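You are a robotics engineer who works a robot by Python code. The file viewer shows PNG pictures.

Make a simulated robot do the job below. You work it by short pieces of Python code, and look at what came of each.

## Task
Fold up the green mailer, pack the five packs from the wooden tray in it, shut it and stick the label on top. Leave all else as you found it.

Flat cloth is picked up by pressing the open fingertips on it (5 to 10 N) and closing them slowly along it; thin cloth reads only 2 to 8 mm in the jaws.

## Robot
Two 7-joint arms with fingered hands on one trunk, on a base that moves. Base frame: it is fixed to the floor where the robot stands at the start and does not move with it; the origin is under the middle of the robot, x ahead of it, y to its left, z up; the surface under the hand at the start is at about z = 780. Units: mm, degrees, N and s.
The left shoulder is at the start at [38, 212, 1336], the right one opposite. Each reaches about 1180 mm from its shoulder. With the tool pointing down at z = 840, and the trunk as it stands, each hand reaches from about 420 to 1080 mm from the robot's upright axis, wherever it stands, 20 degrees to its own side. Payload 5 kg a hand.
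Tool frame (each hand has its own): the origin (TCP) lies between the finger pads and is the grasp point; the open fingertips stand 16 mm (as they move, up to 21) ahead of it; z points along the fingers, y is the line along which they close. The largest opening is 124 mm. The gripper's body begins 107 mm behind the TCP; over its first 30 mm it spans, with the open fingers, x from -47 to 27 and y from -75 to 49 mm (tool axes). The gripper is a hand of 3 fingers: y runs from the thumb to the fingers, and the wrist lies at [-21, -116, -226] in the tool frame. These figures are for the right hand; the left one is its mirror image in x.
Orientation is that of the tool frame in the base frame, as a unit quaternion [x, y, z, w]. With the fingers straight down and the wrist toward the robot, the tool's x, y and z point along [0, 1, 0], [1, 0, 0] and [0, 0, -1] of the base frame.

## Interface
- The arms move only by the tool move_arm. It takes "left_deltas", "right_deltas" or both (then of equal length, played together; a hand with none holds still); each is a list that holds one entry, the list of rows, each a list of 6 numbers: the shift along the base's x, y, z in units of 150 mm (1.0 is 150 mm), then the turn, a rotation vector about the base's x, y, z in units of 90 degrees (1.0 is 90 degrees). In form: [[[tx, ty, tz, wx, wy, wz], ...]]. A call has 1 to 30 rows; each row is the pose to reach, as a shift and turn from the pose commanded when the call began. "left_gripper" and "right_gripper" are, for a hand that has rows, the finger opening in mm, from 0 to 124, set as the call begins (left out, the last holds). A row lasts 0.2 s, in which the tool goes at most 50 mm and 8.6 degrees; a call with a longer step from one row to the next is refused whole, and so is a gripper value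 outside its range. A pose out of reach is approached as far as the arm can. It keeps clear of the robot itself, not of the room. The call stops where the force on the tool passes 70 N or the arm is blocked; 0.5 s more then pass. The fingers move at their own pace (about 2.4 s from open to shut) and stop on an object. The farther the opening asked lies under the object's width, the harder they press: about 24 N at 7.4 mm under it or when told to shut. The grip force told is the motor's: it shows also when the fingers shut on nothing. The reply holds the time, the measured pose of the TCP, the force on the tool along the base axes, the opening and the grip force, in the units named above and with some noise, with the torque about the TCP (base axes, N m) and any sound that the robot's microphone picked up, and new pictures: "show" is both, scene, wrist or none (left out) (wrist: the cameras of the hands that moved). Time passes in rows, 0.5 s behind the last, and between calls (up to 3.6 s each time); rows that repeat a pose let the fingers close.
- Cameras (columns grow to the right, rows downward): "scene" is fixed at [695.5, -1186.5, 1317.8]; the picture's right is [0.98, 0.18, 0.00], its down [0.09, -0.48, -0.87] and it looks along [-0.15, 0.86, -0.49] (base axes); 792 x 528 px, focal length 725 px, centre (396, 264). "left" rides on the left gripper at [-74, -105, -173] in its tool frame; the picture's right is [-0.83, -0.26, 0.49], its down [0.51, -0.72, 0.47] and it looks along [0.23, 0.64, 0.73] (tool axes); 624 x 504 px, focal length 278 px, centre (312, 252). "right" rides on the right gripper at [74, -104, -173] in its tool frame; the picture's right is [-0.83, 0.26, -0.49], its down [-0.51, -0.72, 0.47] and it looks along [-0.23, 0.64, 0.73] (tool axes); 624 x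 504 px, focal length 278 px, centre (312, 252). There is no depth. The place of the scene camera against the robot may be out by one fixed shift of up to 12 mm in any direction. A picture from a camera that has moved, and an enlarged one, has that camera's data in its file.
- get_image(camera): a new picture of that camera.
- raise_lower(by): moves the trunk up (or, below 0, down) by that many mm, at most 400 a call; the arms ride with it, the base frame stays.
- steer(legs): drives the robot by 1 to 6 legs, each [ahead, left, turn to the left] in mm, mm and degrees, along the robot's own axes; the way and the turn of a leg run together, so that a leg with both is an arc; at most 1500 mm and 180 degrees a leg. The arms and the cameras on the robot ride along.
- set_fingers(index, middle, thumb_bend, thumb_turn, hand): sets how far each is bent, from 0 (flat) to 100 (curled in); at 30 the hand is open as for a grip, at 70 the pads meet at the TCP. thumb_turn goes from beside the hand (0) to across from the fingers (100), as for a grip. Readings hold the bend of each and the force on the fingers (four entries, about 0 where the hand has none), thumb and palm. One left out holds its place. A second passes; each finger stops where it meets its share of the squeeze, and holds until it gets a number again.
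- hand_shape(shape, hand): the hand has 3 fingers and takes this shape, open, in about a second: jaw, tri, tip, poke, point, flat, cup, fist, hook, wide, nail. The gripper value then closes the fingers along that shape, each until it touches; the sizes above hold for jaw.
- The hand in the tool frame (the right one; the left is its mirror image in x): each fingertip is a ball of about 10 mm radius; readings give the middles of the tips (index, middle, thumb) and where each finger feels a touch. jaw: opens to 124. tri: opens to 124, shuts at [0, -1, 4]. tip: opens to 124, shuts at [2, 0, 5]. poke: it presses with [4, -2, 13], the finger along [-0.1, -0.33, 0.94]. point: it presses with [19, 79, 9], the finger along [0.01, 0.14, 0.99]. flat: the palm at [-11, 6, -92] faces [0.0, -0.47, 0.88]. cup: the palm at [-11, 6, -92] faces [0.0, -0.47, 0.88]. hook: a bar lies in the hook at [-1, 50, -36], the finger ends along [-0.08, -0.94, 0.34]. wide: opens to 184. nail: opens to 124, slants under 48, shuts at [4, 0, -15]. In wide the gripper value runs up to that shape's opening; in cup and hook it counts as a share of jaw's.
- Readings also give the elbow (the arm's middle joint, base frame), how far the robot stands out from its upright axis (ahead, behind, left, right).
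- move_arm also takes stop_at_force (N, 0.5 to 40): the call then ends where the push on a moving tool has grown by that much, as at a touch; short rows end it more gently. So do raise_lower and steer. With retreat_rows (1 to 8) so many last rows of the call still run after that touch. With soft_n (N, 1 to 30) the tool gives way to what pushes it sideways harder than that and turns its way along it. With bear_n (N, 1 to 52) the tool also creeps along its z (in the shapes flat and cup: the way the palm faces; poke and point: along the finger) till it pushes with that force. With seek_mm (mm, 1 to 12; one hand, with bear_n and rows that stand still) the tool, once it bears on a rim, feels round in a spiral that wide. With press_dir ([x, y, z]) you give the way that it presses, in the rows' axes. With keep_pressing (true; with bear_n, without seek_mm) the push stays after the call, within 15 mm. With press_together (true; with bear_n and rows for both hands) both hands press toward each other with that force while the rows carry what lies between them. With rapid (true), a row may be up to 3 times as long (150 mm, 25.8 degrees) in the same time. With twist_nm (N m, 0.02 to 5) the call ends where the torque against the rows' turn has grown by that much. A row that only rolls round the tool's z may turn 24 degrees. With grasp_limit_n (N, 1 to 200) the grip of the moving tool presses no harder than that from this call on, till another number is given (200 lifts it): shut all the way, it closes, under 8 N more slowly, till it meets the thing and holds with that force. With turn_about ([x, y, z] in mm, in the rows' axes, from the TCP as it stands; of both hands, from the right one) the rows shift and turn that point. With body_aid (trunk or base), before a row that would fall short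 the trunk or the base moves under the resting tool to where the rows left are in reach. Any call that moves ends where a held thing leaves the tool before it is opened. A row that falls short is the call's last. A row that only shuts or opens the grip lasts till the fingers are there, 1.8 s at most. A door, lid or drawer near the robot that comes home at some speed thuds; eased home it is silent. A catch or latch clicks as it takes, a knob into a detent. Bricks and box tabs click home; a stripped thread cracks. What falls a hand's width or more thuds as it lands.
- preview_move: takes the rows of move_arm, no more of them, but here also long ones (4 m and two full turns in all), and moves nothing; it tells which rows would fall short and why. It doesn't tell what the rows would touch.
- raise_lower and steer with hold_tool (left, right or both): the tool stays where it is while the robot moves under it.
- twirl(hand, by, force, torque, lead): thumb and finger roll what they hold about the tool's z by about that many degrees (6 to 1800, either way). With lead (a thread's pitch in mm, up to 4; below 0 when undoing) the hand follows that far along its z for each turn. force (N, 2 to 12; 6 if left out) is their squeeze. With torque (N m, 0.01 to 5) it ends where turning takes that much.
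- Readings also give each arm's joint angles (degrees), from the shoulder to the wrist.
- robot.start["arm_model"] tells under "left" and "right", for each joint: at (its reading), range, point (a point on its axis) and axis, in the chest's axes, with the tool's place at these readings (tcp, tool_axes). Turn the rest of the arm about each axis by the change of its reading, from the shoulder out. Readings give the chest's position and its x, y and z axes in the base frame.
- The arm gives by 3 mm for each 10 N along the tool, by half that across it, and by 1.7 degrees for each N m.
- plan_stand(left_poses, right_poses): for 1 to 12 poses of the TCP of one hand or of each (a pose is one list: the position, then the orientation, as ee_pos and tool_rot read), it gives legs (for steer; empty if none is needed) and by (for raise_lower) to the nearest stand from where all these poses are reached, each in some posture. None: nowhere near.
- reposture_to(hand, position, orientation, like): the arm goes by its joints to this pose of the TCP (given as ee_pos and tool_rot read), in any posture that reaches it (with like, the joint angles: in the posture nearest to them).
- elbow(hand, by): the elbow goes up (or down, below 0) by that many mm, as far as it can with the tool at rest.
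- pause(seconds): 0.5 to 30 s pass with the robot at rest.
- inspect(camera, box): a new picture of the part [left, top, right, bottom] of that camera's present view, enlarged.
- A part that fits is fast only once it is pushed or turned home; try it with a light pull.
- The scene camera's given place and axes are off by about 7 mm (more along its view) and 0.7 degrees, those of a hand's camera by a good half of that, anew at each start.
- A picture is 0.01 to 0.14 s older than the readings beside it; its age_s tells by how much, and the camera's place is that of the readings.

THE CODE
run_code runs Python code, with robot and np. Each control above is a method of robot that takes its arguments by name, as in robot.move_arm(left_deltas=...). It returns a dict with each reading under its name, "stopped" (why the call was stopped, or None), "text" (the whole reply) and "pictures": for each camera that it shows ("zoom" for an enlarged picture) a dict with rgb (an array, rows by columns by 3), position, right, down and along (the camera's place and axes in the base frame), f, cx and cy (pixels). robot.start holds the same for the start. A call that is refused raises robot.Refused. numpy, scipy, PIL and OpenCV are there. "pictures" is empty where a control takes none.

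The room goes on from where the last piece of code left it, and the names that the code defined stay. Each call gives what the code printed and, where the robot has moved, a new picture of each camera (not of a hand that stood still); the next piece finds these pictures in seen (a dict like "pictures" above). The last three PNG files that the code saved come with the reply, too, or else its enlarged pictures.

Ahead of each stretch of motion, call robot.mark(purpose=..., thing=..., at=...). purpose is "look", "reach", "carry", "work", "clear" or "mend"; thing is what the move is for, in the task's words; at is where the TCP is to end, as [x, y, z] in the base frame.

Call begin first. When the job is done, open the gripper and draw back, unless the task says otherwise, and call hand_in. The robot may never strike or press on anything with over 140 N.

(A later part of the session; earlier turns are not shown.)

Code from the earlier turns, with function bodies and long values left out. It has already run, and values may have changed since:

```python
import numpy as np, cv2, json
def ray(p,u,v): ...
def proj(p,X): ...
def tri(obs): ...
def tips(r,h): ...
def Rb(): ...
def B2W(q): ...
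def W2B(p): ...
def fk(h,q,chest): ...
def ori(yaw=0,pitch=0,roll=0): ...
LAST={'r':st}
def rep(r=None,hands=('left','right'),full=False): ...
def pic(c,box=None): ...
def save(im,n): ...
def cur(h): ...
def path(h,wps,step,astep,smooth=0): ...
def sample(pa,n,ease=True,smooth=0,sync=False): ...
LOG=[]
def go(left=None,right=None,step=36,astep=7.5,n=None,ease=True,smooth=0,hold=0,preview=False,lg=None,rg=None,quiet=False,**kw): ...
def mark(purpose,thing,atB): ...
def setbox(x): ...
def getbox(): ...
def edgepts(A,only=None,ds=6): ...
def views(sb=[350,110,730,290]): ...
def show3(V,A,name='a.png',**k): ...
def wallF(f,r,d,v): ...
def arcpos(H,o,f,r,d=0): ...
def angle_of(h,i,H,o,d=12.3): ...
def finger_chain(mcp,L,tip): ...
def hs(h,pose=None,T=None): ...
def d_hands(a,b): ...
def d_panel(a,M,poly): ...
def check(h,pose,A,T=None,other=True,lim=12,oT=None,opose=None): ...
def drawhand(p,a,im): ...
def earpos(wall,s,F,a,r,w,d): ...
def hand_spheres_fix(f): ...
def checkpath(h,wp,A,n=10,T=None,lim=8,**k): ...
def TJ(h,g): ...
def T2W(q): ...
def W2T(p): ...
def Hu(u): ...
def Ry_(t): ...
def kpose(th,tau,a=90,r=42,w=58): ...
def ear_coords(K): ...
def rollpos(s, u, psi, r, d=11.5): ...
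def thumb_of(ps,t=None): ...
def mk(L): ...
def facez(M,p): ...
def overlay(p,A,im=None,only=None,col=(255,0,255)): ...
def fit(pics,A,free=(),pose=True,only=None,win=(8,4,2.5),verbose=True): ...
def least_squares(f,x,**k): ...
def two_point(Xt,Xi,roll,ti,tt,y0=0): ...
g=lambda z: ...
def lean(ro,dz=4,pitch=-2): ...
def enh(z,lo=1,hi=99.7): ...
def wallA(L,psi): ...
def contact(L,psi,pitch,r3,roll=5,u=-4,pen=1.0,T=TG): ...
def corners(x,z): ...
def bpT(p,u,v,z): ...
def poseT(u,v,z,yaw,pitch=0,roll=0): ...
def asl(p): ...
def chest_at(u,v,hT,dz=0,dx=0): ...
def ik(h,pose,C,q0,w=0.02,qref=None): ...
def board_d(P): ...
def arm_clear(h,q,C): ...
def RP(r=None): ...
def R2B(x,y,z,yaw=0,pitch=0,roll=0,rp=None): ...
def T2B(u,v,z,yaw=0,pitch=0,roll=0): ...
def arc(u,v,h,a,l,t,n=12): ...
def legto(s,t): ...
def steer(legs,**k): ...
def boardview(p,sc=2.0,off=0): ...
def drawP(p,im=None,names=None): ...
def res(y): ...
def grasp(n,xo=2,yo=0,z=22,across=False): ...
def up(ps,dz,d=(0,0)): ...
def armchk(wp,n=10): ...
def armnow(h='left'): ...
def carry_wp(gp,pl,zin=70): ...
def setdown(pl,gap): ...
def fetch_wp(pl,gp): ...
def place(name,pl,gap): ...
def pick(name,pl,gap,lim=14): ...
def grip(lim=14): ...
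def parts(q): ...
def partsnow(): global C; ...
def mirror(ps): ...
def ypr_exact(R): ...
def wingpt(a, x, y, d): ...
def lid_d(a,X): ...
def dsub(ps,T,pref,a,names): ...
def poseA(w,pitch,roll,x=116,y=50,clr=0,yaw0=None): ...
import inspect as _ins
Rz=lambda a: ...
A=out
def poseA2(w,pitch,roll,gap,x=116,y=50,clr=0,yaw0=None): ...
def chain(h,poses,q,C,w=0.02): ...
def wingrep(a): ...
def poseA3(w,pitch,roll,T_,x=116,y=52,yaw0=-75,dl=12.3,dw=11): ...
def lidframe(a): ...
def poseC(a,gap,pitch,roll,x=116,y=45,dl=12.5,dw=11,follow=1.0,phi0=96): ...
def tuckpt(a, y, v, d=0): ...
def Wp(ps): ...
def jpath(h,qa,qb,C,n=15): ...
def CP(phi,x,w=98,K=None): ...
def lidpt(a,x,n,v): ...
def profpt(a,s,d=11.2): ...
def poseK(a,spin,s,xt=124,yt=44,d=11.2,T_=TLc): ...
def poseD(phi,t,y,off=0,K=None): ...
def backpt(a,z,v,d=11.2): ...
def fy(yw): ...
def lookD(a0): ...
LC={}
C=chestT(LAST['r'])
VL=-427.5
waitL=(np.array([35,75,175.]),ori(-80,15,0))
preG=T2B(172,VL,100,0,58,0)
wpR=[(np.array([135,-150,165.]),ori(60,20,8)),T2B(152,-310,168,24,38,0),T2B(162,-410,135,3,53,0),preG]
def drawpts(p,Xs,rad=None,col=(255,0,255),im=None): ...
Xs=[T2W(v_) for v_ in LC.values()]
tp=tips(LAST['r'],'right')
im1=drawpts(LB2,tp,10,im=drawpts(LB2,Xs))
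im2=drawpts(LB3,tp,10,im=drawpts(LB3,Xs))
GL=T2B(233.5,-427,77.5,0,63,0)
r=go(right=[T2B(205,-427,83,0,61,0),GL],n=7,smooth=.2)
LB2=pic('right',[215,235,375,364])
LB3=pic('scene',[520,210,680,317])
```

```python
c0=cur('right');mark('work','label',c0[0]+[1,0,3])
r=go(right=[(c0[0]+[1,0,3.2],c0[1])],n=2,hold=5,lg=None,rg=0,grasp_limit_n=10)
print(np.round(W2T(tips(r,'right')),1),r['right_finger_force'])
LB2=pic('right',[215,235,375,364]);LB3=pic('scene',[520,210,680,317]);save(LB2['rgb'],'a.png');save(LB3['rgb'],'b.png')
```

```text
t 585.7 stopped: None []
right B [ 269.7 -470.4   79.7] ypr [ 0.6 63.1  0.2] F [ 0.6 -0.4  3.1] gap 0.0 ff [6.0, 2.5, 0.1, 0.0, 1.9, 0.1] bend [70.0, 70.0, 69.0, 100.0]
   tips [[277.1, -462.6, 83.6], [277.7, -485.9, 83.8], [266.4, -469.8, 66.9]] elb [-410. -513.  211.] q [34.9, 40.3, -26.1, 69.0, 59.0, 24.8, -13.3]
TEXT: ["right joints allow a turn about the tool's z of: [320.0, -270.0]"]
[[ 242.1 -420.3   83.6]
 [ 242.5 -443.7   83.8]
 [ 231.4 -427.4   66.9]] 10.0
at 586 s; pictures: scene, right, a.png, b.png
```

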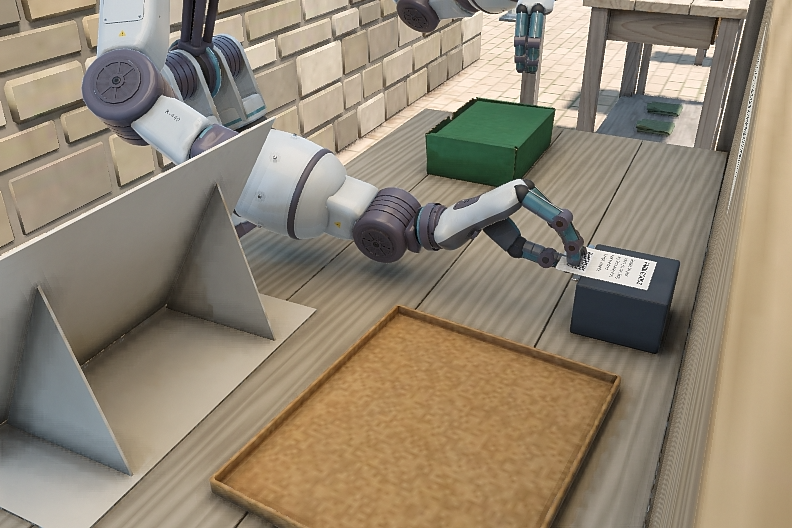

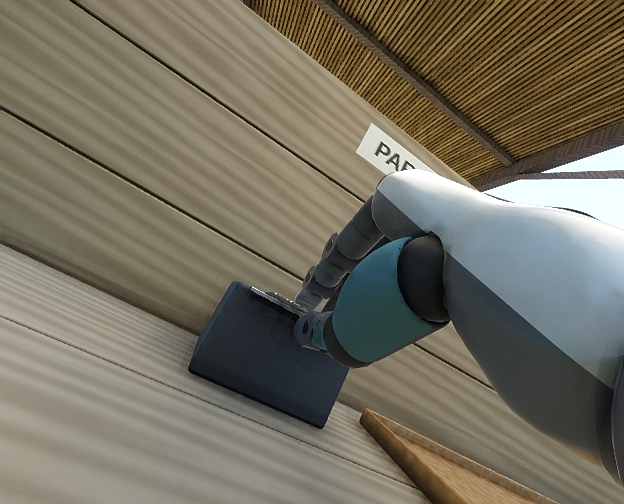

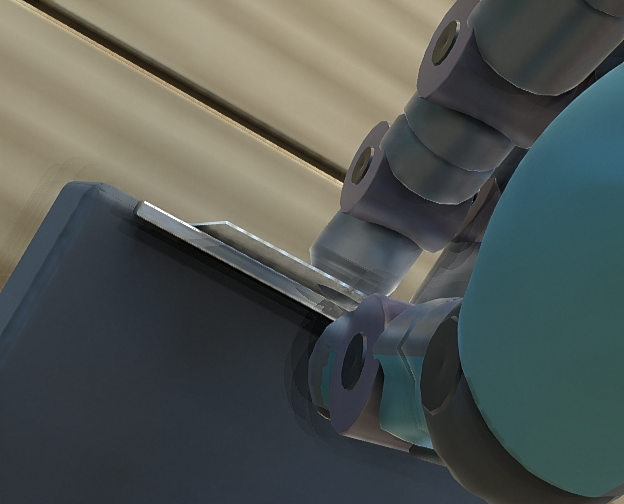

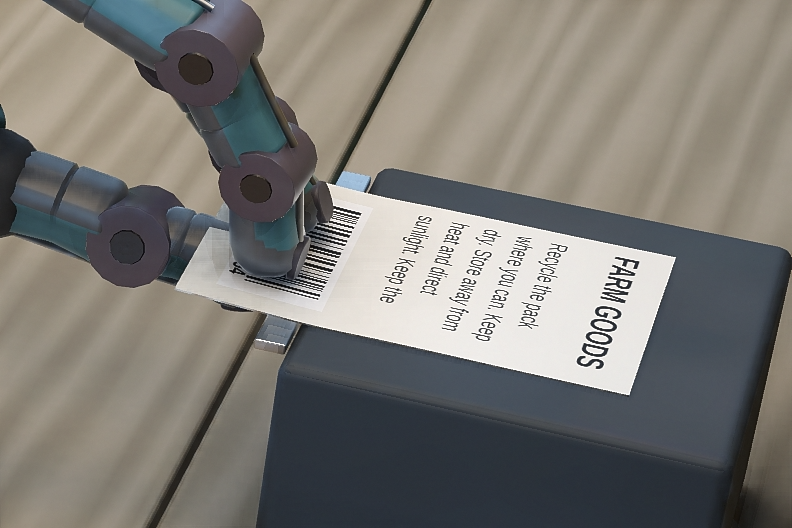

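```python
c0=cur('right');pk=(c0[0]+[15,0,60],c0[1])
mark('carry','label',pk[0])
r=go(right=[(c0[0]+[0,0,4],c0[1]),pk],n=10,stop_at_force=9)
print(np.round(W2T(tips(r,'right')),1),r['right_finger_force'])
LB2=pic('right',[180,215,400,393]);LB3=pic('scene',[510,180,690,300]);save(LB2['rgb'],'a.png');save(LB3['rgb'],'b.png')
```

```text
t 588.7 stopped: None []
right B [ 285.5 -469.7  137. ] ypr [ 0.6 62.9  0.1] F [ 0.3 -0.7 -0.3] gap 0.0 ff [4.8, 2.6, 0.1, 0.0, 7.8, 0.1] bend [71.0, 71.0, 69.0, 100.0]
   tips [[292.9, -460.7, 139.1], [291.7, -484.0, 139.5], [283.0, -469.3, 126.5]] elb [-403. -518.  213.] q [35.2, 40.2, -20.8, 74.1, 62.8, 17.4, -19.2]
TEXT: ["right joints allow a turn about the tool's z of: [20.0, -270.0]"]
[[ 257.9 -418.6  139.1]
 [ 256.5 -441.9  139.5]
 [ 248.  -427.1  126.5]] 9.4
at 589 s; pictures: scene, right, a.png, b.png
```

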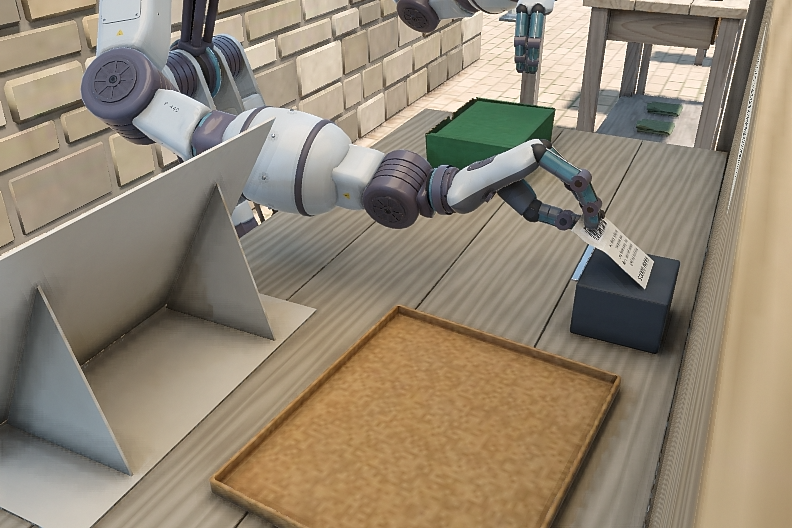

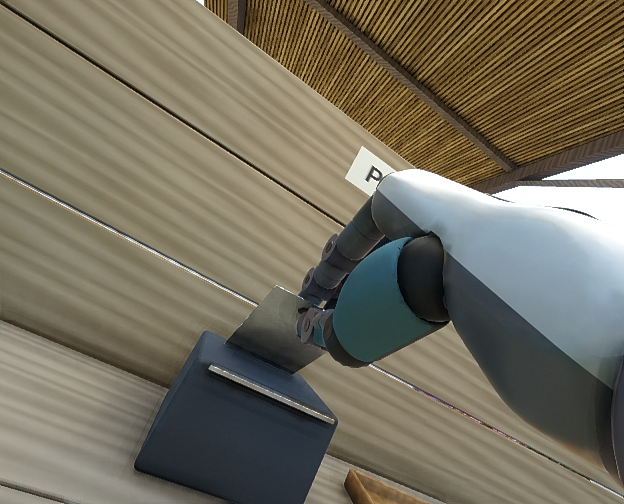

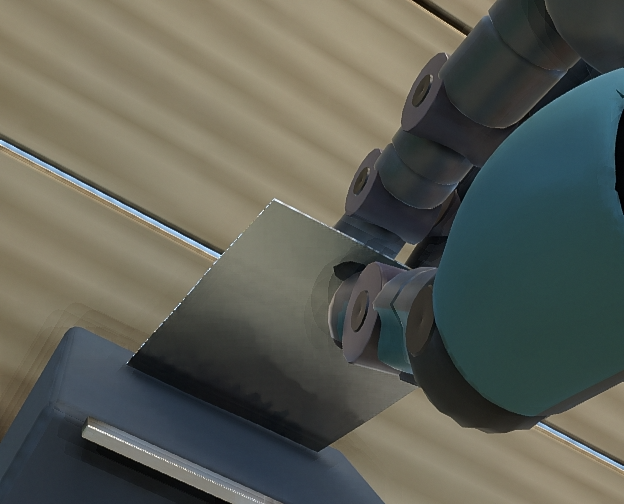

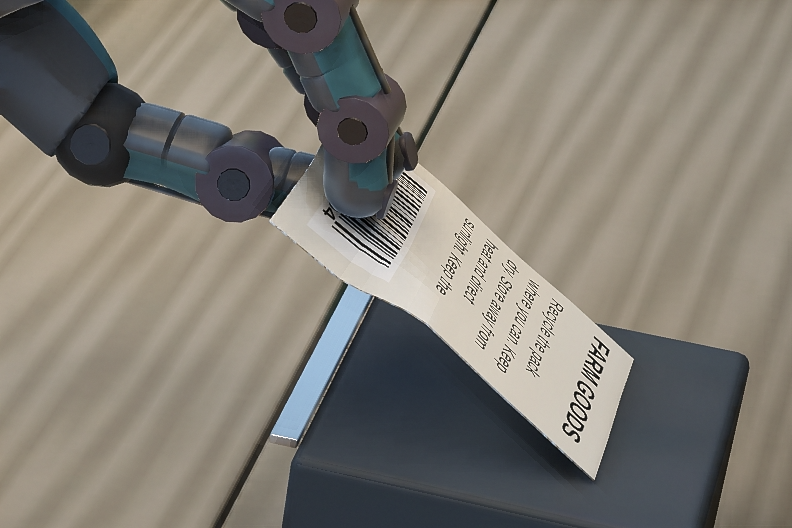

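```python
V=[pic('scene',[380,60,620,220]),pic('left')]
a=fit(V,dict(A),free=('F','K'),only=('base','F','K','L','R'),win=(6,3,2));print(a)
save(np.hstack([overlay(V[0],a,only=('F','R','lid','K'))[:504],overlay(V[1],a,only=('F','L','R','lid'))]),'a.png')
HOV=(np.array([-28,-20,178.]),ori(0,63,0))
wpR=[T2B(246,-424,195,0,63,0),(np.array([130,-300,218.]),ori(0,63,0)),(np.array([-10,-90,208.]),ori(0,63,0)),HOV]
Ps,Rs=sample(path('right',wpR,36,7.5),10,False,1);q=np.array(LAST['r']['right_joint angles'])
for p_,R_ in zip(Ps,Rs):
    q,e=ik('right',Wp((p_,R_)),C,q);J_=W2T(fk('right',q,C)[2])
    print(np.round(p_),np.round(q),round(e,1),'board',round(arm_clear('right',q,C)[0]),'elb',np.round(J_[3]),check('right',(p_,R_),A,lim=20))
_=go(right=wpR+[(np.array([-42,-20,103.]),ori(0,66,0))],preview=True,smooth=1)
```

```text
box [636.81 196.59 -15.56] {'F': 85.9, 'K': 86.2} n [73, 106] med 0.31
{'F': 85.94905260185499, 'FL': 90, 'FR': 90, 'KR': 90, 'K': 86.22032174678728, 'lid': 94.2, 'T': 85, 'R': 90, 'L': 90, 'WR': 88, 'R3': 90, 'L3': 90, 'KL': 90, 'R2': 90, 'L2': 90, 'WL': 88}
[ 270. -451.  185.] [ 30.  34.  -7.  84.  65.   6. -31.] 0.1 board 80 elb [-462. -436.  177.] []
[ 236. -414.  202.] [ 28.  43. -17.  93. 106.  18. -64.] 0.0 board 95 elb [-485. -489.  212.] []
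[ 195. -370.  208.] [ 24.  45. -20. 102. 115.  25. -73.] 0.0 board 132 elb [-509. -503.  218.] []
[ 154. -325.  214.] [ 21.  46. -22. 109. 120.  31. -79.] 0.0 board 172 elb [-528. -506.  216.] []
[ 116. -278.  216.] [ 19.  45. -25. 116. 121.  37. -85.] 0.0 board 213 elb [-542. -498.  206.] []
[  82. -227.  215.] [ 17.  42. -28. 120. 120.  41. -89.] 0.0 board 250 elb [-552. -479.  188.] []
[  48. -177.  212.] [ 16.  38. -32. 124. 118.  45. -94.] 0.0 board 284 elb [-563. -453.  166.] []
[  15. -126.  209.] [ 15.  34. -36. 126. 114.  48. -98.] 0.0 board 313 elb [-574. -420.  144.] []
[-12. -74. 199.] [  14.   28.  -40.  126.  109.   50. -100.] 0.0 board 331 elb [-583. -380.  122.] []
[-28. -20. 178.] [  14.   23.  -45.  123.  103.   52. -100.] 0.0 board 353 elb [-588. -336.  104.] [('hand', 49.1, 'index2', 'index2')]
21 rows: every row is in reach
right fingertips at the last pose, as now bent (base frame): [[600.0, 194.0, 885.0], [593.0, 172.0, 885.0], [589.0, 189.0, 871.0]]
at 589 s; pictures: scene, a.png
```

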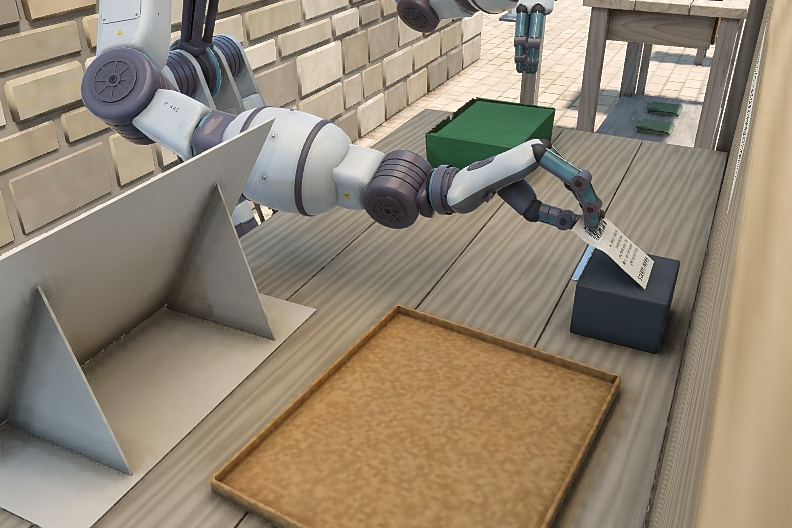

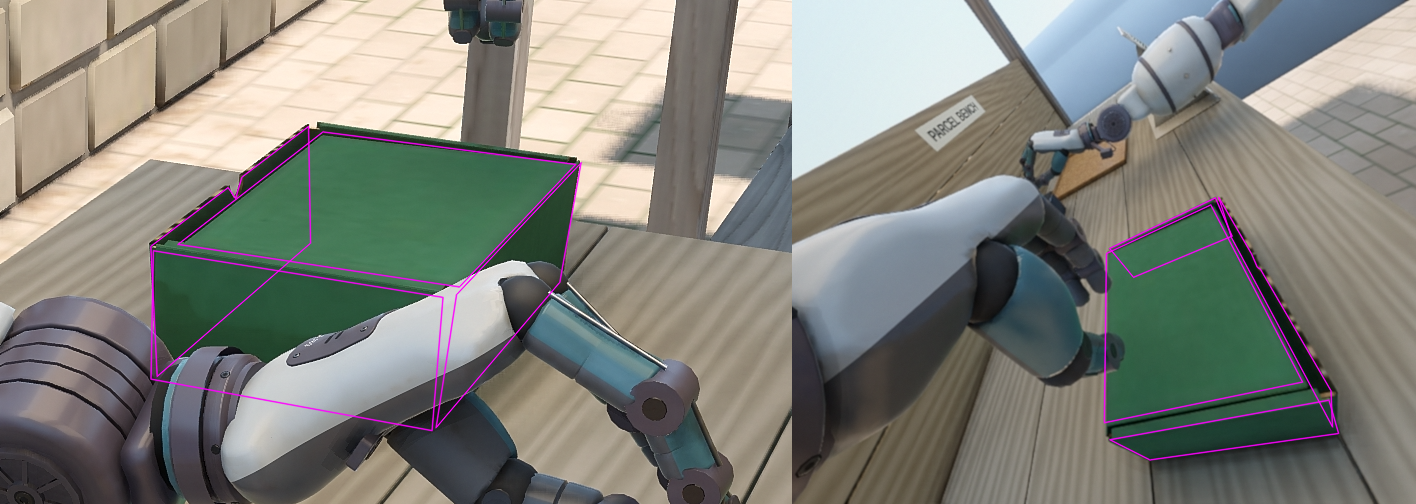

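```python
HOV=(np.array([-25,-20,192.]),ori(0,63,0))
wpR=[T2B(246,-424,195,0,63,0),(np.array([130,-300,218.]),ori(0,63,0)),(np.array([-8,-90,210.]),ori(0,63,0)),HOV]
mark('carry','label',[-42,-20,103])
r=go(right=wpR,n=20,smooth=.8)
V=[pic('scene',[400,20,620,167]),pic('left'),pic('right')]
save(V[0]['rgb'],'a.png');save(pic('left',[230,130,480,332])['rgb'],'b.png')
```

```text
t 595.4 stopped: None []
right B [-23.1 -19.2 190.4] ypr [-0.1 62.9  0.1] F [ 0.9 -0.6 -0.3] gap 0.0 ff [5.4, 2.6, 0.0, 0.1, 8.1, 0.0] bend [71.0, 71.0, 69.0, 100.0]
   tips [[-18.3, -9.9, 192.6], [-17.1, -33.6, 192.9], [-25.3, -18.7, 179.6]] elb [-616. -303.   84.] q [5.6, 12.1, -33.1, 123.6, -78.1, -37.5, 73.0]
TEXT: ["right joints allow a turn about the tool's z of: [20.0, -290.0]"]
at 595 s; pictures: scene, right, a.png, b.png
```

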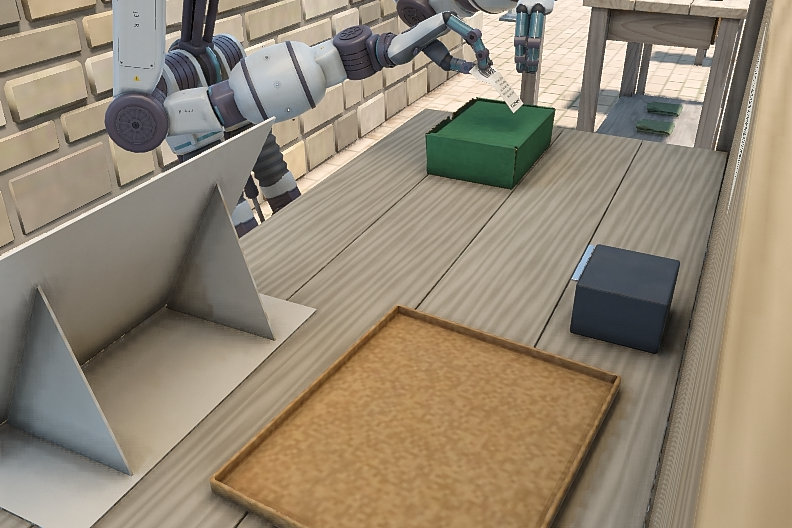

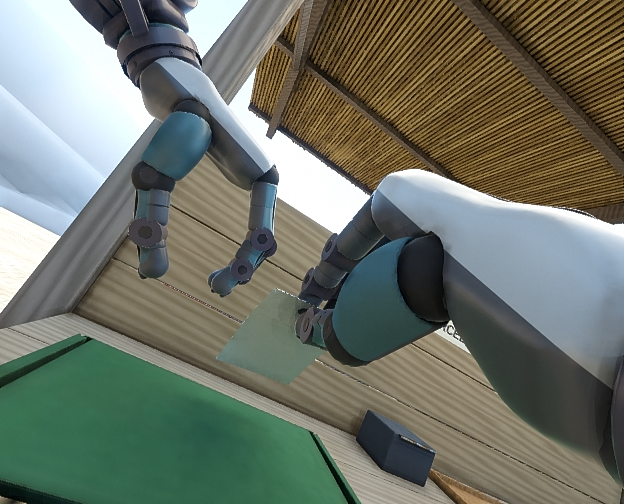

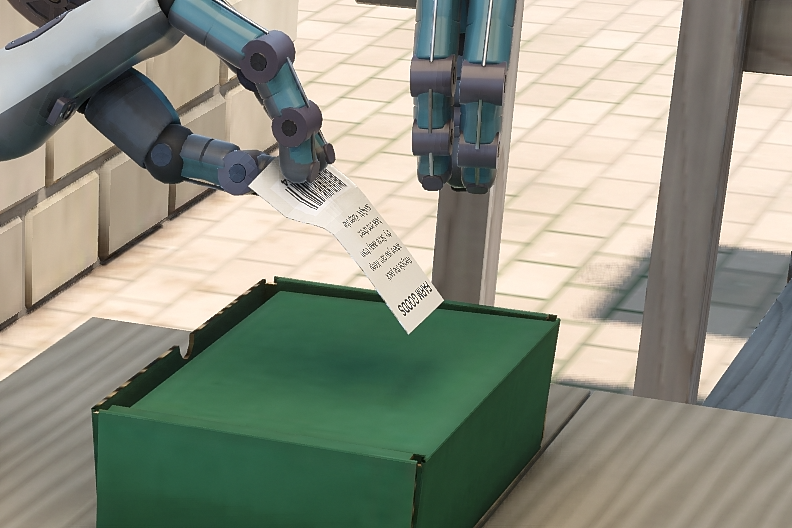

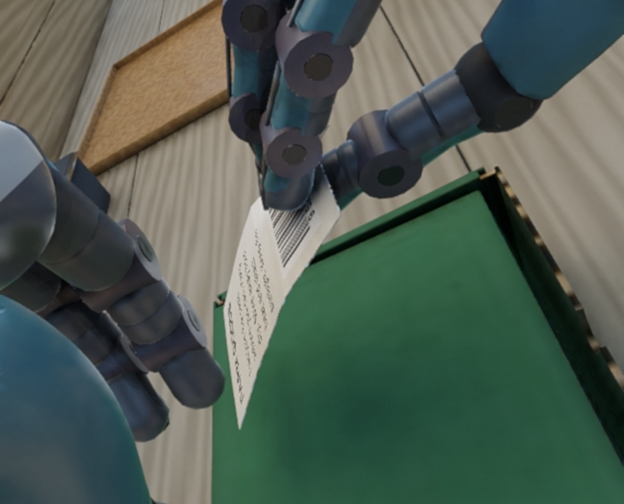

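```python
Ls=V[0];Ll=pic('left',[230,130,480,332]);Lr=pic('right',[190,270,350,399]);save(Lr['rgb'],'a.png')
for nm,obs in{'farL':[(Ls,443,301),(Ll,240,429),(V[2],216,357)],'farR':[(Ls,408,334),(Ll,223,305),(V[2],290,382)],'nearL':[(Ll,341,210),(V[2],279,288)]}.items():
    X,res_=tri(obs);print(nm,np.round(W2B(X),1),res_)
print('nearR on v=-57 plane');o,d=ray(Ls,248,187);oB=W2B(o);dB=Rb().T@d;print(oB+dB*(-57-oB[1])/dB[1])
for px in[(248,187),(287,217),(331,229),(408,334)]:
    o,d=ray(Ls,*px);oB=W2B(o);dB=Rb().T@d;print(px,np.round(oB+dB*(-57-oB[1])/dB[1],1))
save(boardview(),'b.png') if False else None
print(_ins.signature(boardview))
```

```text
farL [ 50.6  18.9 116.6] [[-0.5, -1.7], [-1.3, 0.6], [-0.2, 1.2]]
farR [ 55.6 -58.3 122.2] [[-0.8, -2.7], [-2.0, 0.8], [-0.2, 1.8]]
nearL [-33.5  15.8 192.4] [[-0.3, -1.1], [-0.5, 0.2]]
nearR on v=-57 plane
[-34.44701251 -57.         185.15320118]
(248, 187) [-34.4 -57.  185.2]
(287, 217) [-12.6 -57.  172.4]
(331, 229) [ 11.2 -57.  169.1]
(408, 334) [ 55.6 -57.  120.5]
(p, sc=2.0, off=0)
at 595 s; pictures: a.png
```

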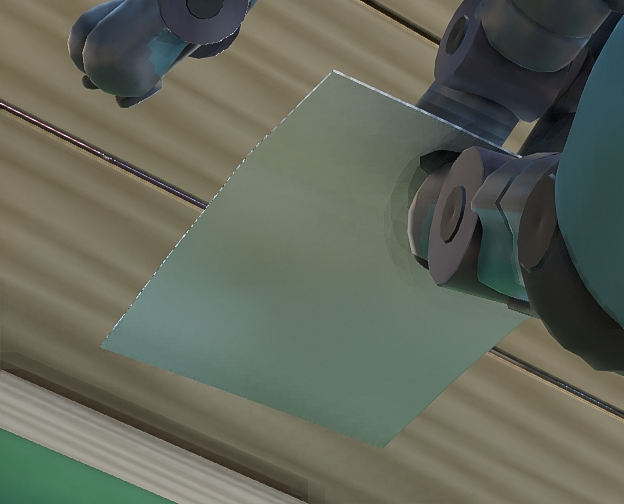

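```python
Rr_=ori(0,63,0)
wpR=[(np.array([-16,-19.5,160.]),Rr_),(np.array([-17,-19.5,149.]),Rr_),(np.array([-28,-19.5,130.]),Rr_),(np.array([-36,-19.5,113.]),Rr_)]
Rl_=ori(-90,2,0);overL=(np.array([38,-20,128.]),Rl_)
wpL=[(np.array([40,66,176.]),ori(-83,11,0)),(np.array([42,25,165.]),ori(-88,5,0)),(np.array([40,-14,145.]),Rl_),overL]
# joint check of both paths, row by row
n_=12;PLs,RLs=sample(path('left',wpL,36,7.5),n_,True,.3);PRs,RRs=sample(path('right',wpR,36,7.5),n_,True,.2)
for i in range(n_): print(np.round(PLs[i]),np.round(PRs[i]),d_hands(hs('left',(PLs[i],RLs[i])),hs('right',(PRs[i],RRs[i])))[0],check('right',(PRs[i],RRs[i]),A,other=False,lim=14))
_=go(left=wpL+[(np.array([38,-20,92.]),Rl_)],right=wpR,preview=True,n=12)
```

```text
[ 36.  75. 175.] [-24. -20. 188.] 43.0 []
[ 38.  68. 175.] [-22. -20. 181.] 38.8 []
[ 40.  60. 174.] [-20. -20. 173.] 33.8 []
[ 41.  50. 172.] [-18. -20. 166.] 28.7 []
[ 41.  39. 169.] [-17. -20. 158.] 25.7 []
[ 42.  27. 165.] [-18. -20. 151.] 26.4 []
[ 41.  17. 160.] [-20. -20. 144.] 28.7 []
[ 41.   6. 155.] [-24. -20. 137.] 30.7 []
[ 40.  -4. 150.] [-28. -19. 130.] 34.0 []
[ 40. -12. 143.] [-31. -19. 123.] 36.8 []
[ 39. -18. 133.] [-34. -19. 116.] 39.5 []
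[ 38. -20. 128.] [-36. -19. 113.] 40.9 [('lid', 12.1, 'thumb3')]
12 rows: every row is in reach
left fingertips at the last pose, as now bent (base frame): [[652.0, 143.0, 867.0], [675.0, 137.0, 867.0], [675.0, 194.0, 868.0]]
right fingertips at the last pose, as now bent (base frame): [[605.0, 194.0, 894.0], [599.0, 171.0, 895.0], [595.0, 189.0, 881.0]]
at 595 s; pictures: scene
```

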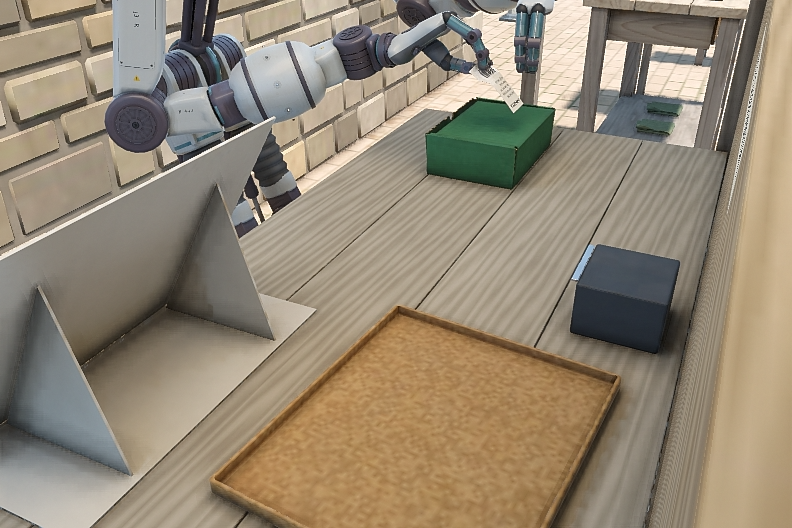

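```python
mark('carry','label',wpR[-1][0])
r=go(left=wpL,right=wpR,n=13,smooth=.25)
Ls=pic('scene',[420,60,580,167]);Ll=pic('left',[230,170,480,372]);Lr=pic('right',[170,250,370,412])
save(Ls['rgb'],'a.png');save(np.hstack([Ll['rgb'],Lr['rgb']]),'b.png')
```

```text
t 598.2 stopped: None []
left B [ 38.  -21.6 128.3] ypr [-90.1   1.2   0.4] F [-0.5  0.1 -0.9] gap 35.6 ff [0.0, 0.0, 0.0, 0.0, 0.1, 0.0] bend [59.0, 59.0, 58.0, 100.0]
   tips [[29.1, -48.1, 123.8], [52.2, -48.2, 124.1], [38.1, 6.4, 124.9]] elb [-274.  364.  218.] q [55.0, 21.1, -40.8, 95.2, 69.3, -83.9, -44.9]
right B [-35.9 -18.7 109.9] ypr [ 0.1 62.9  0. ] F [ 0.3  1.1 -0.1] gap 0.0 ff [5.4, 2.6, 0.0, 0.1, 8.1, 0.0] bend [71.0, 71.0, 69.0, 100.0]
   tips [[-31.1, -9.4, 112.0], [-29.9, -33.1, 112.4], [-38.1, -18.2, 99.1]] elb [-635. -318.   92.] q [3.9, 14.2, -34.9, 115.2, -92.8, -38.8, 91.2]
TEXT: ["left joints allow a turn about the tool's z of: [150.0, -140.0]", "right joints allow a turn about the tool's z of: [30.0, -280.0]"]
at 598 s; pictures: scene, right, left, a.png, b.png
```

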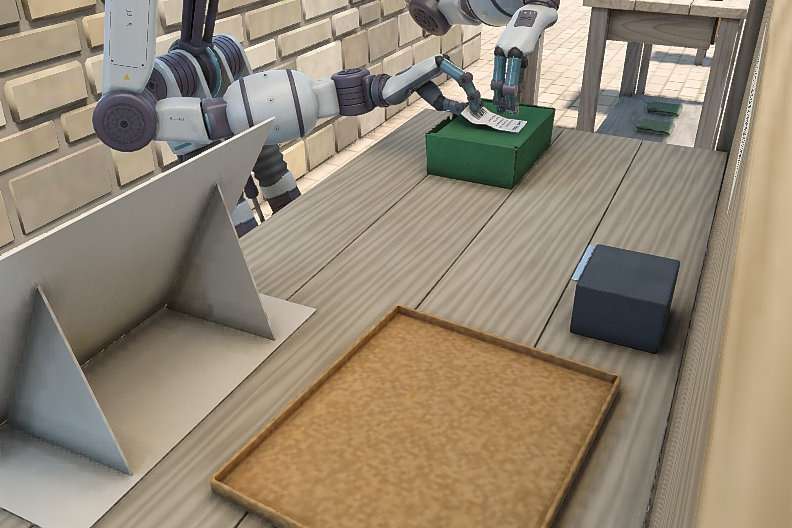

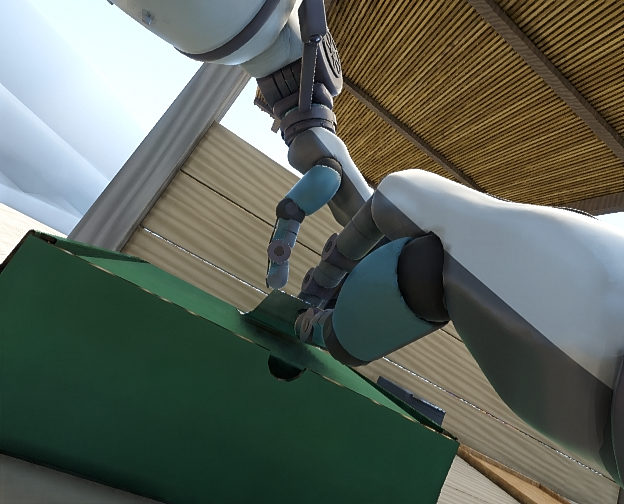

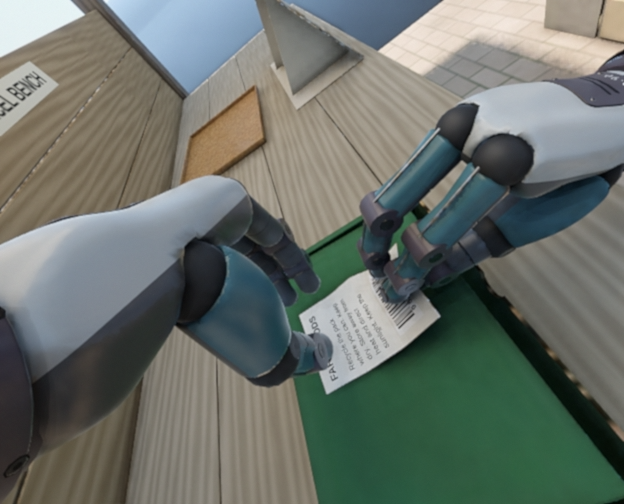

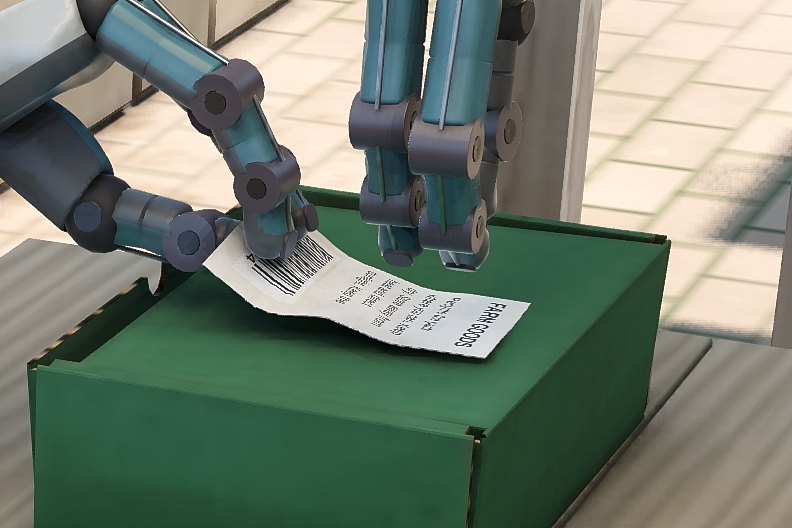

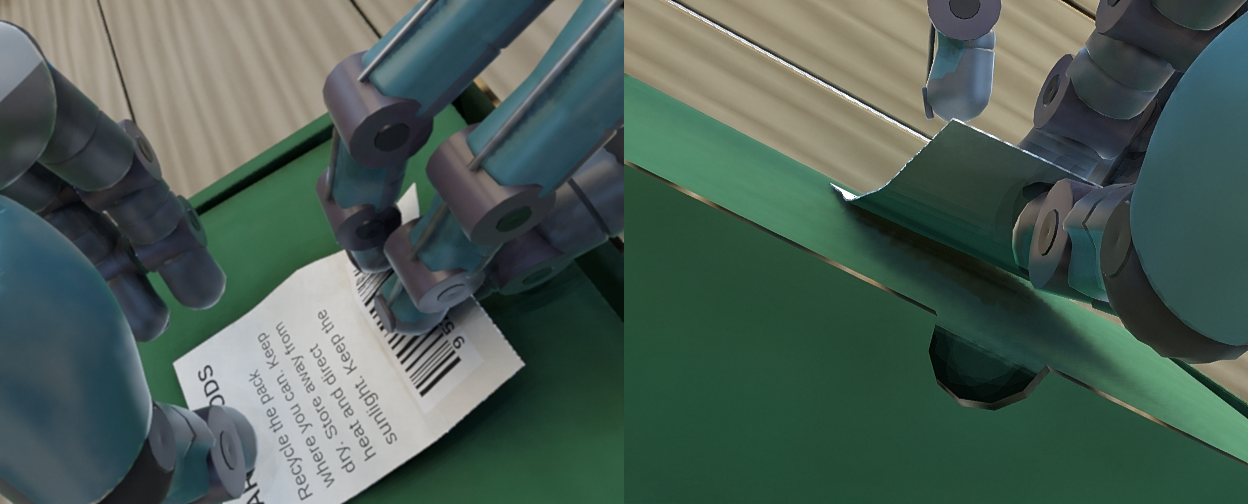

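```python
Lf=pic('left')
for nm,obs in{'farL':[(Ls,531,303),(Lf,327,393)],'farR':[(Ls,485,359),(Ll,174,364)]}.items():
    X,res_=tri(obs);print(nm,np.round(W2B(X),1),res_)
c0=cur('left');pr1=(np.array([41,-20,90.]),ori(-90,0,0))
mark('work','label',pr1[0])
r=go(left=[(np.array([41,-20,103.]),ori(-90,0,0))],n=3,quiet=True)
r=go(left=[(np.array([41,-20,86.]),ori(-90,0,0))],n=6,ease=False,stop_at_force=12)
Ls=pic('scene',[420,60,580,167]);save(Ls['rgb'],'a.png')
```

```text
farL [59.8 23.8 80.3] [[-3.0, 0.6], [-1.1, 0.9]]
farR [ 65.  -50.5  82.1] [[-1.9, 0.1], [-1.3, 1.1]]
TEXT: ["left joints allow a turn about the tool's z of: [150.0, -110.0]"]
t 601.0 stopped: stopped in row 6 (left hand): the force on the tool changed by as much as was asked; the commanded pose now lies on the row's line, as far along as the tool got []
left B [ 40.9 -21.7  96.7] ypr [-90.   -0.3   0.5] F [-0.7  1.   3.3] gap 34.3 ff [2.4, 1.2, 0.1, 0.0, 0.0, 0.0] bend [58.0, 58.0, 58.0, 100.0]
   tips [[33.0, -48.7, 90.0], [55.2, -48.2, 91.8], [41.0, 6.4, 94.1]] elb [-277.  357.  214.] q [54.3, 20.7, -42.2, 92.8, 67.6, -82.3, -46.7]
TEXT: ["left joints allow a turn about the tool's z of: [150.0, -110.0]", "stopped in row 6 (left hand): the force on the tool changed by as much as was asked; the commanded pose now lies on the row's line, as far along as the tool got"]
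at 601 s; pictures: scene, left, a.png
```

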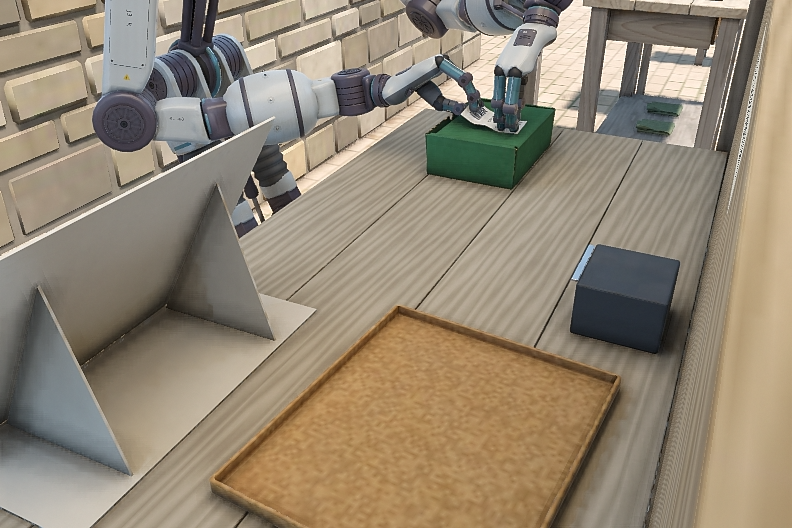

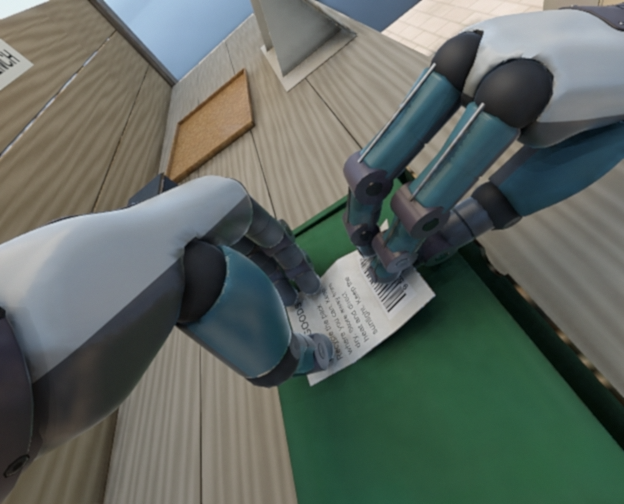

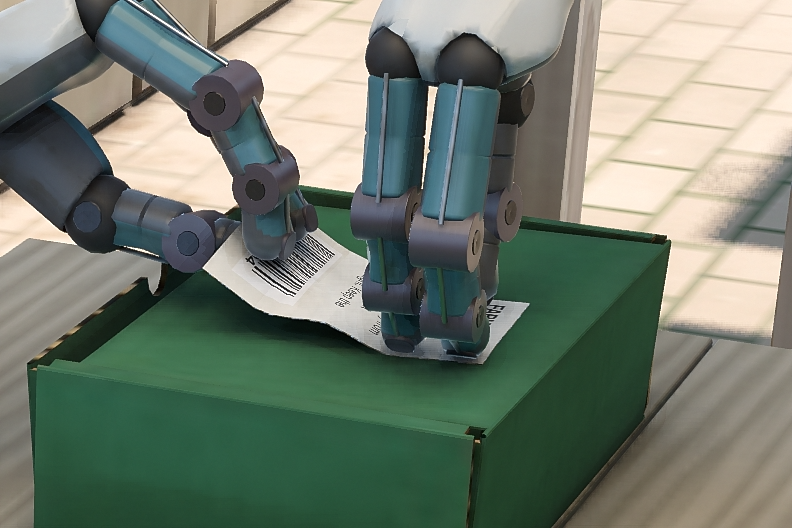

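```python
c0=cur('right');print(np.round(c0[0],1))
Rr_=ori(0,60,0)
Tn=np.array(TJ('right',12));S,N=hs('right',(np.zeros(3),Rr_),Tn.tolist());k=(S[:,0]+S[:,3]).argmax();print(N[k],np.round(S[k]))
blk=(np.array([-112.,-18,60.]),Rr_)
wpR=[(c0[0]+[-3,0,4],c0[1]),(c0[0]+[-45,0,6],c0[1]),(np.array([-118,-18,108.]),Rr_),(np.array([-124,-18,70.]),Rr_),blk]
checkpath('right',wpR,A,n=24,T=Tn.tolist(),lim=9)
_=go(right=wpR,preview=True,n=12,smooth=.2)
S,N=hs('right',blk,Tn.tolist());ST=np.array([W2T(B2W(s[:3])) for s in S]);dT=np.hypot(np.maximum(-275-ST[:,0],0),np.maximum(ST[:,2],0))-S[:,3];print('table clearance',round(dT.min()),N[dT.argmin()])
```

```text
[-36.  -19.5 113. ]
index3 [12.  8. 11. 10.]
0 [-40. -19. 117.] [('hand', 43.5, 'index2', 'thumb1')]
1 [-46. -19. 117.] [('hand', 48.6, 'middle2', 'index1')]
21 [-121.  -18.   67.] [('F', 7.6, 'middle3')]
22 [-116.  -18.   64.] [('F', 3.4, 'index3')]
23 [-112.  -18.   60.] [('F', -1.1, 'middle3')]
12 rows: every row is in reach
right fingertips at the last pose, as now bent (base frame): [[533.0, 216.0, 839.0], [527.0, 193.0, 840.0], [523.0, 210.0, 826.0]]
table clearance 35 thumb3
at 601 s; pictures: scene
```

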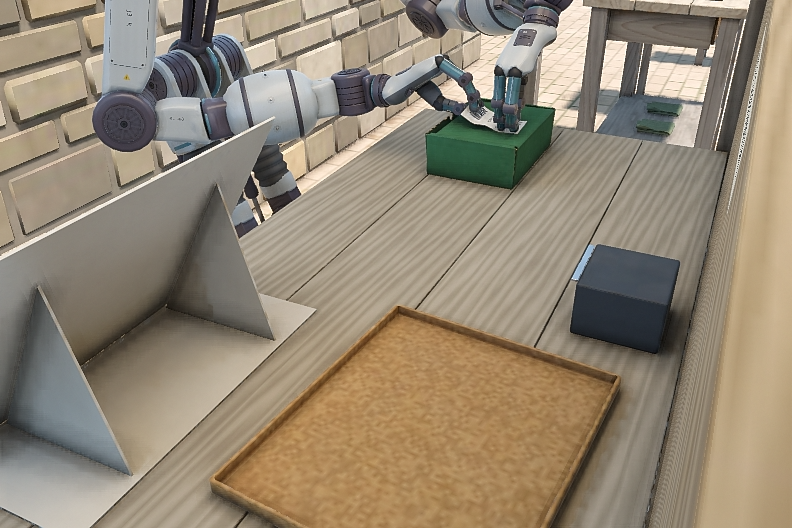

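```python
blk=(np.array([-114.5,-18,60.]),Rr_);wpR[-1]=blk
mark('clear','label',blk[0])
r=go(right=wpR[:1],n=1,rg=12,quiet=True)
r=go(right=wpR[1:],n=10,smooth=.2)
rep(hands=['left'])
Ls=pic('scene',[420,70,580,177]);save(Ls['rgb'],'a.png');Ll=pic('left',[230,190,480,392]);save(Ll['rgb'],'b.png')
```

```text
TEXT: ["right joints allow a turn about the tool's z of: [30.0, -280.0]"]
t 604.6 stopped: None []
right B [-112.8  -19.    56.8] ypr [-0.1 60.2  0. ] F [-0.  -0.3  0.2] gap 14.5 ff [0.9, 0.0, 0.1, 0.0, 1.2, 0.1] bend [70.0, 67.0, 64.0, 100.0]
   tips [[-103.9, -10.1, 65.2], [-102.4, -35.1, 68.6], [-117.3, -19.1, 40.6]] elb [-688. -345.  110.] q [-3.1, 17.2, -38.5, 115.1, -100.2, -43.7, 98.3]
TEXT: ["right joints allow a turn about the tool's z of: [30.0, -270.0]"]
t 604.6 stopped: None []
left B [ 41.4 -20.8  96.3] ypr [-90.2  -0.6   0.3] F [-0.2  0.1  2.1] gap 36.5 ff [0.7, 0.6, 0.1, 0.0, 0.0, 0.0] bend [59.0, 59.0, 58.0, 100.0]
   tips [[32.8, -48.3, 91.2], [56.3, -47.9, 91.2], [41.6, 7.4, 93.8]] elb [-277.  359.  214.] q [54.4, 20.6, -42.4, 92.5, 67.5, -82.6, -46.6]
at 605 s; pictures: scene, right, a.png, b.png
```

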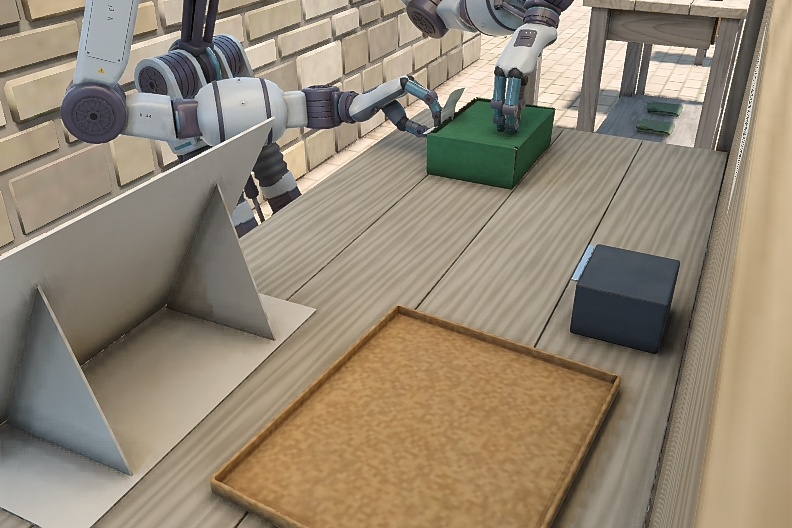

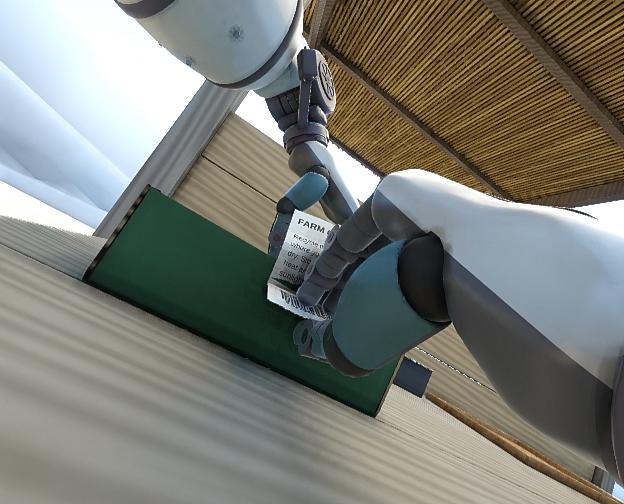

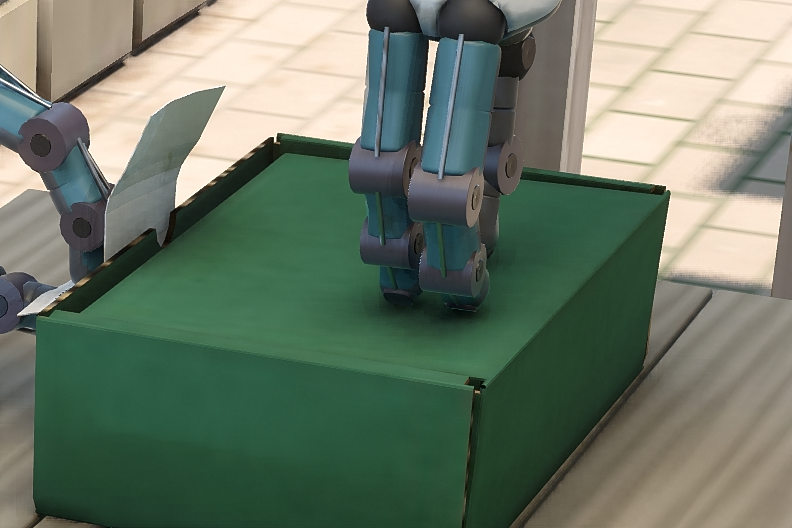

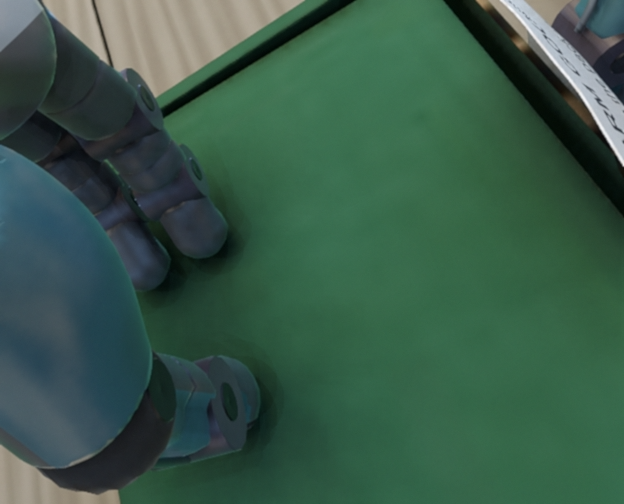

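```python
print(LOG[-2]['text'].split('right_ee_pos')[1][:600]);print(LAST['r']['text'].split('right_ee_pos')[1][:700])
Ls=pic('scene',[395,78,485,138]);save(Ls['rgb'],'a.png');Lr=pic('right',[240,195,400,365]);save(Lr['rgb'],'b.png');Ll=pic('left',[380,120,560,265]);save(Ll['rgb'],'c.png')
```

```text
: [595.2, 187.3, 895.2]
right_tool_rot: [0.679, 0.516, 0.317, 0.415]
right_force: [1.6, -0.7, -0.3]
right_wrist_torque: [-0.03, 0.01, -0.01]
right_finger_gap: 0.0
right_finger_force: 0.0
right_shape: jaw
right_bend: [71.0, 71.0, 68.0, 100.0]
right_finger forces: [0.0, 0.2, 0.0, 0.0, 2.2, 0.0]
right_fingertips: [[9.1, 4.6, 4.0], [-15.1, 6.7, 3.3], [1.5, -13.3, 4.0]]
right_touch: [-, -, [1.8, -4.1, 4.5]]
right_joint angles: [3.6, 14.2, -34.7, 115.9, -92.3, -38.7, 90.5]
right_elbow: [-58.9, 57.8, 871.7]
right joints allow a turn about the tool's z of: [30.0, -280.0]
trunk travel left (down, up): 
: [523.0, 208.5, 837.3]
right_tool_rot: [0.689, 0.523, 0.303, 0.399]
right_force: [-0.1, -0.3, 0.2]
right_wrist_torque: [0.01, -0.03, 0.04]
right_finger_gap: 14.5
right_finger_force: 5.5
right_shape: jaw
right_bend: [70.0, 67.0, 64.0, 100.0]
right_finger forces: [0.9, 0.0, 0.1, 0.0, 1.2, 0.1]
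right_fingertips: [[9.0, 11.7, 3.6], [-16.0, 15.4, 3.2], [-0.1, -16.3, 4.2]]
right_touch: [[8.0, 6.3, 10.0], -, [0.2, -10.8, -7.9]]
right_joint angles: [-3.1, 17.2, -38.5, 115.1, -100.2, -43.7, 98.3]
right_elbow: [-118.4, 48.6, 890.8]
right joints allow a turn about the tool's z of: [30.0, -270.0]
trunk travel left (down, up): [-521.0, 43.0]
robot x, y, heading: [44.5, 350.1, -14.2]
stands out: [731.0,
at 605 s; pictures: a.png, b.png, c.png
```

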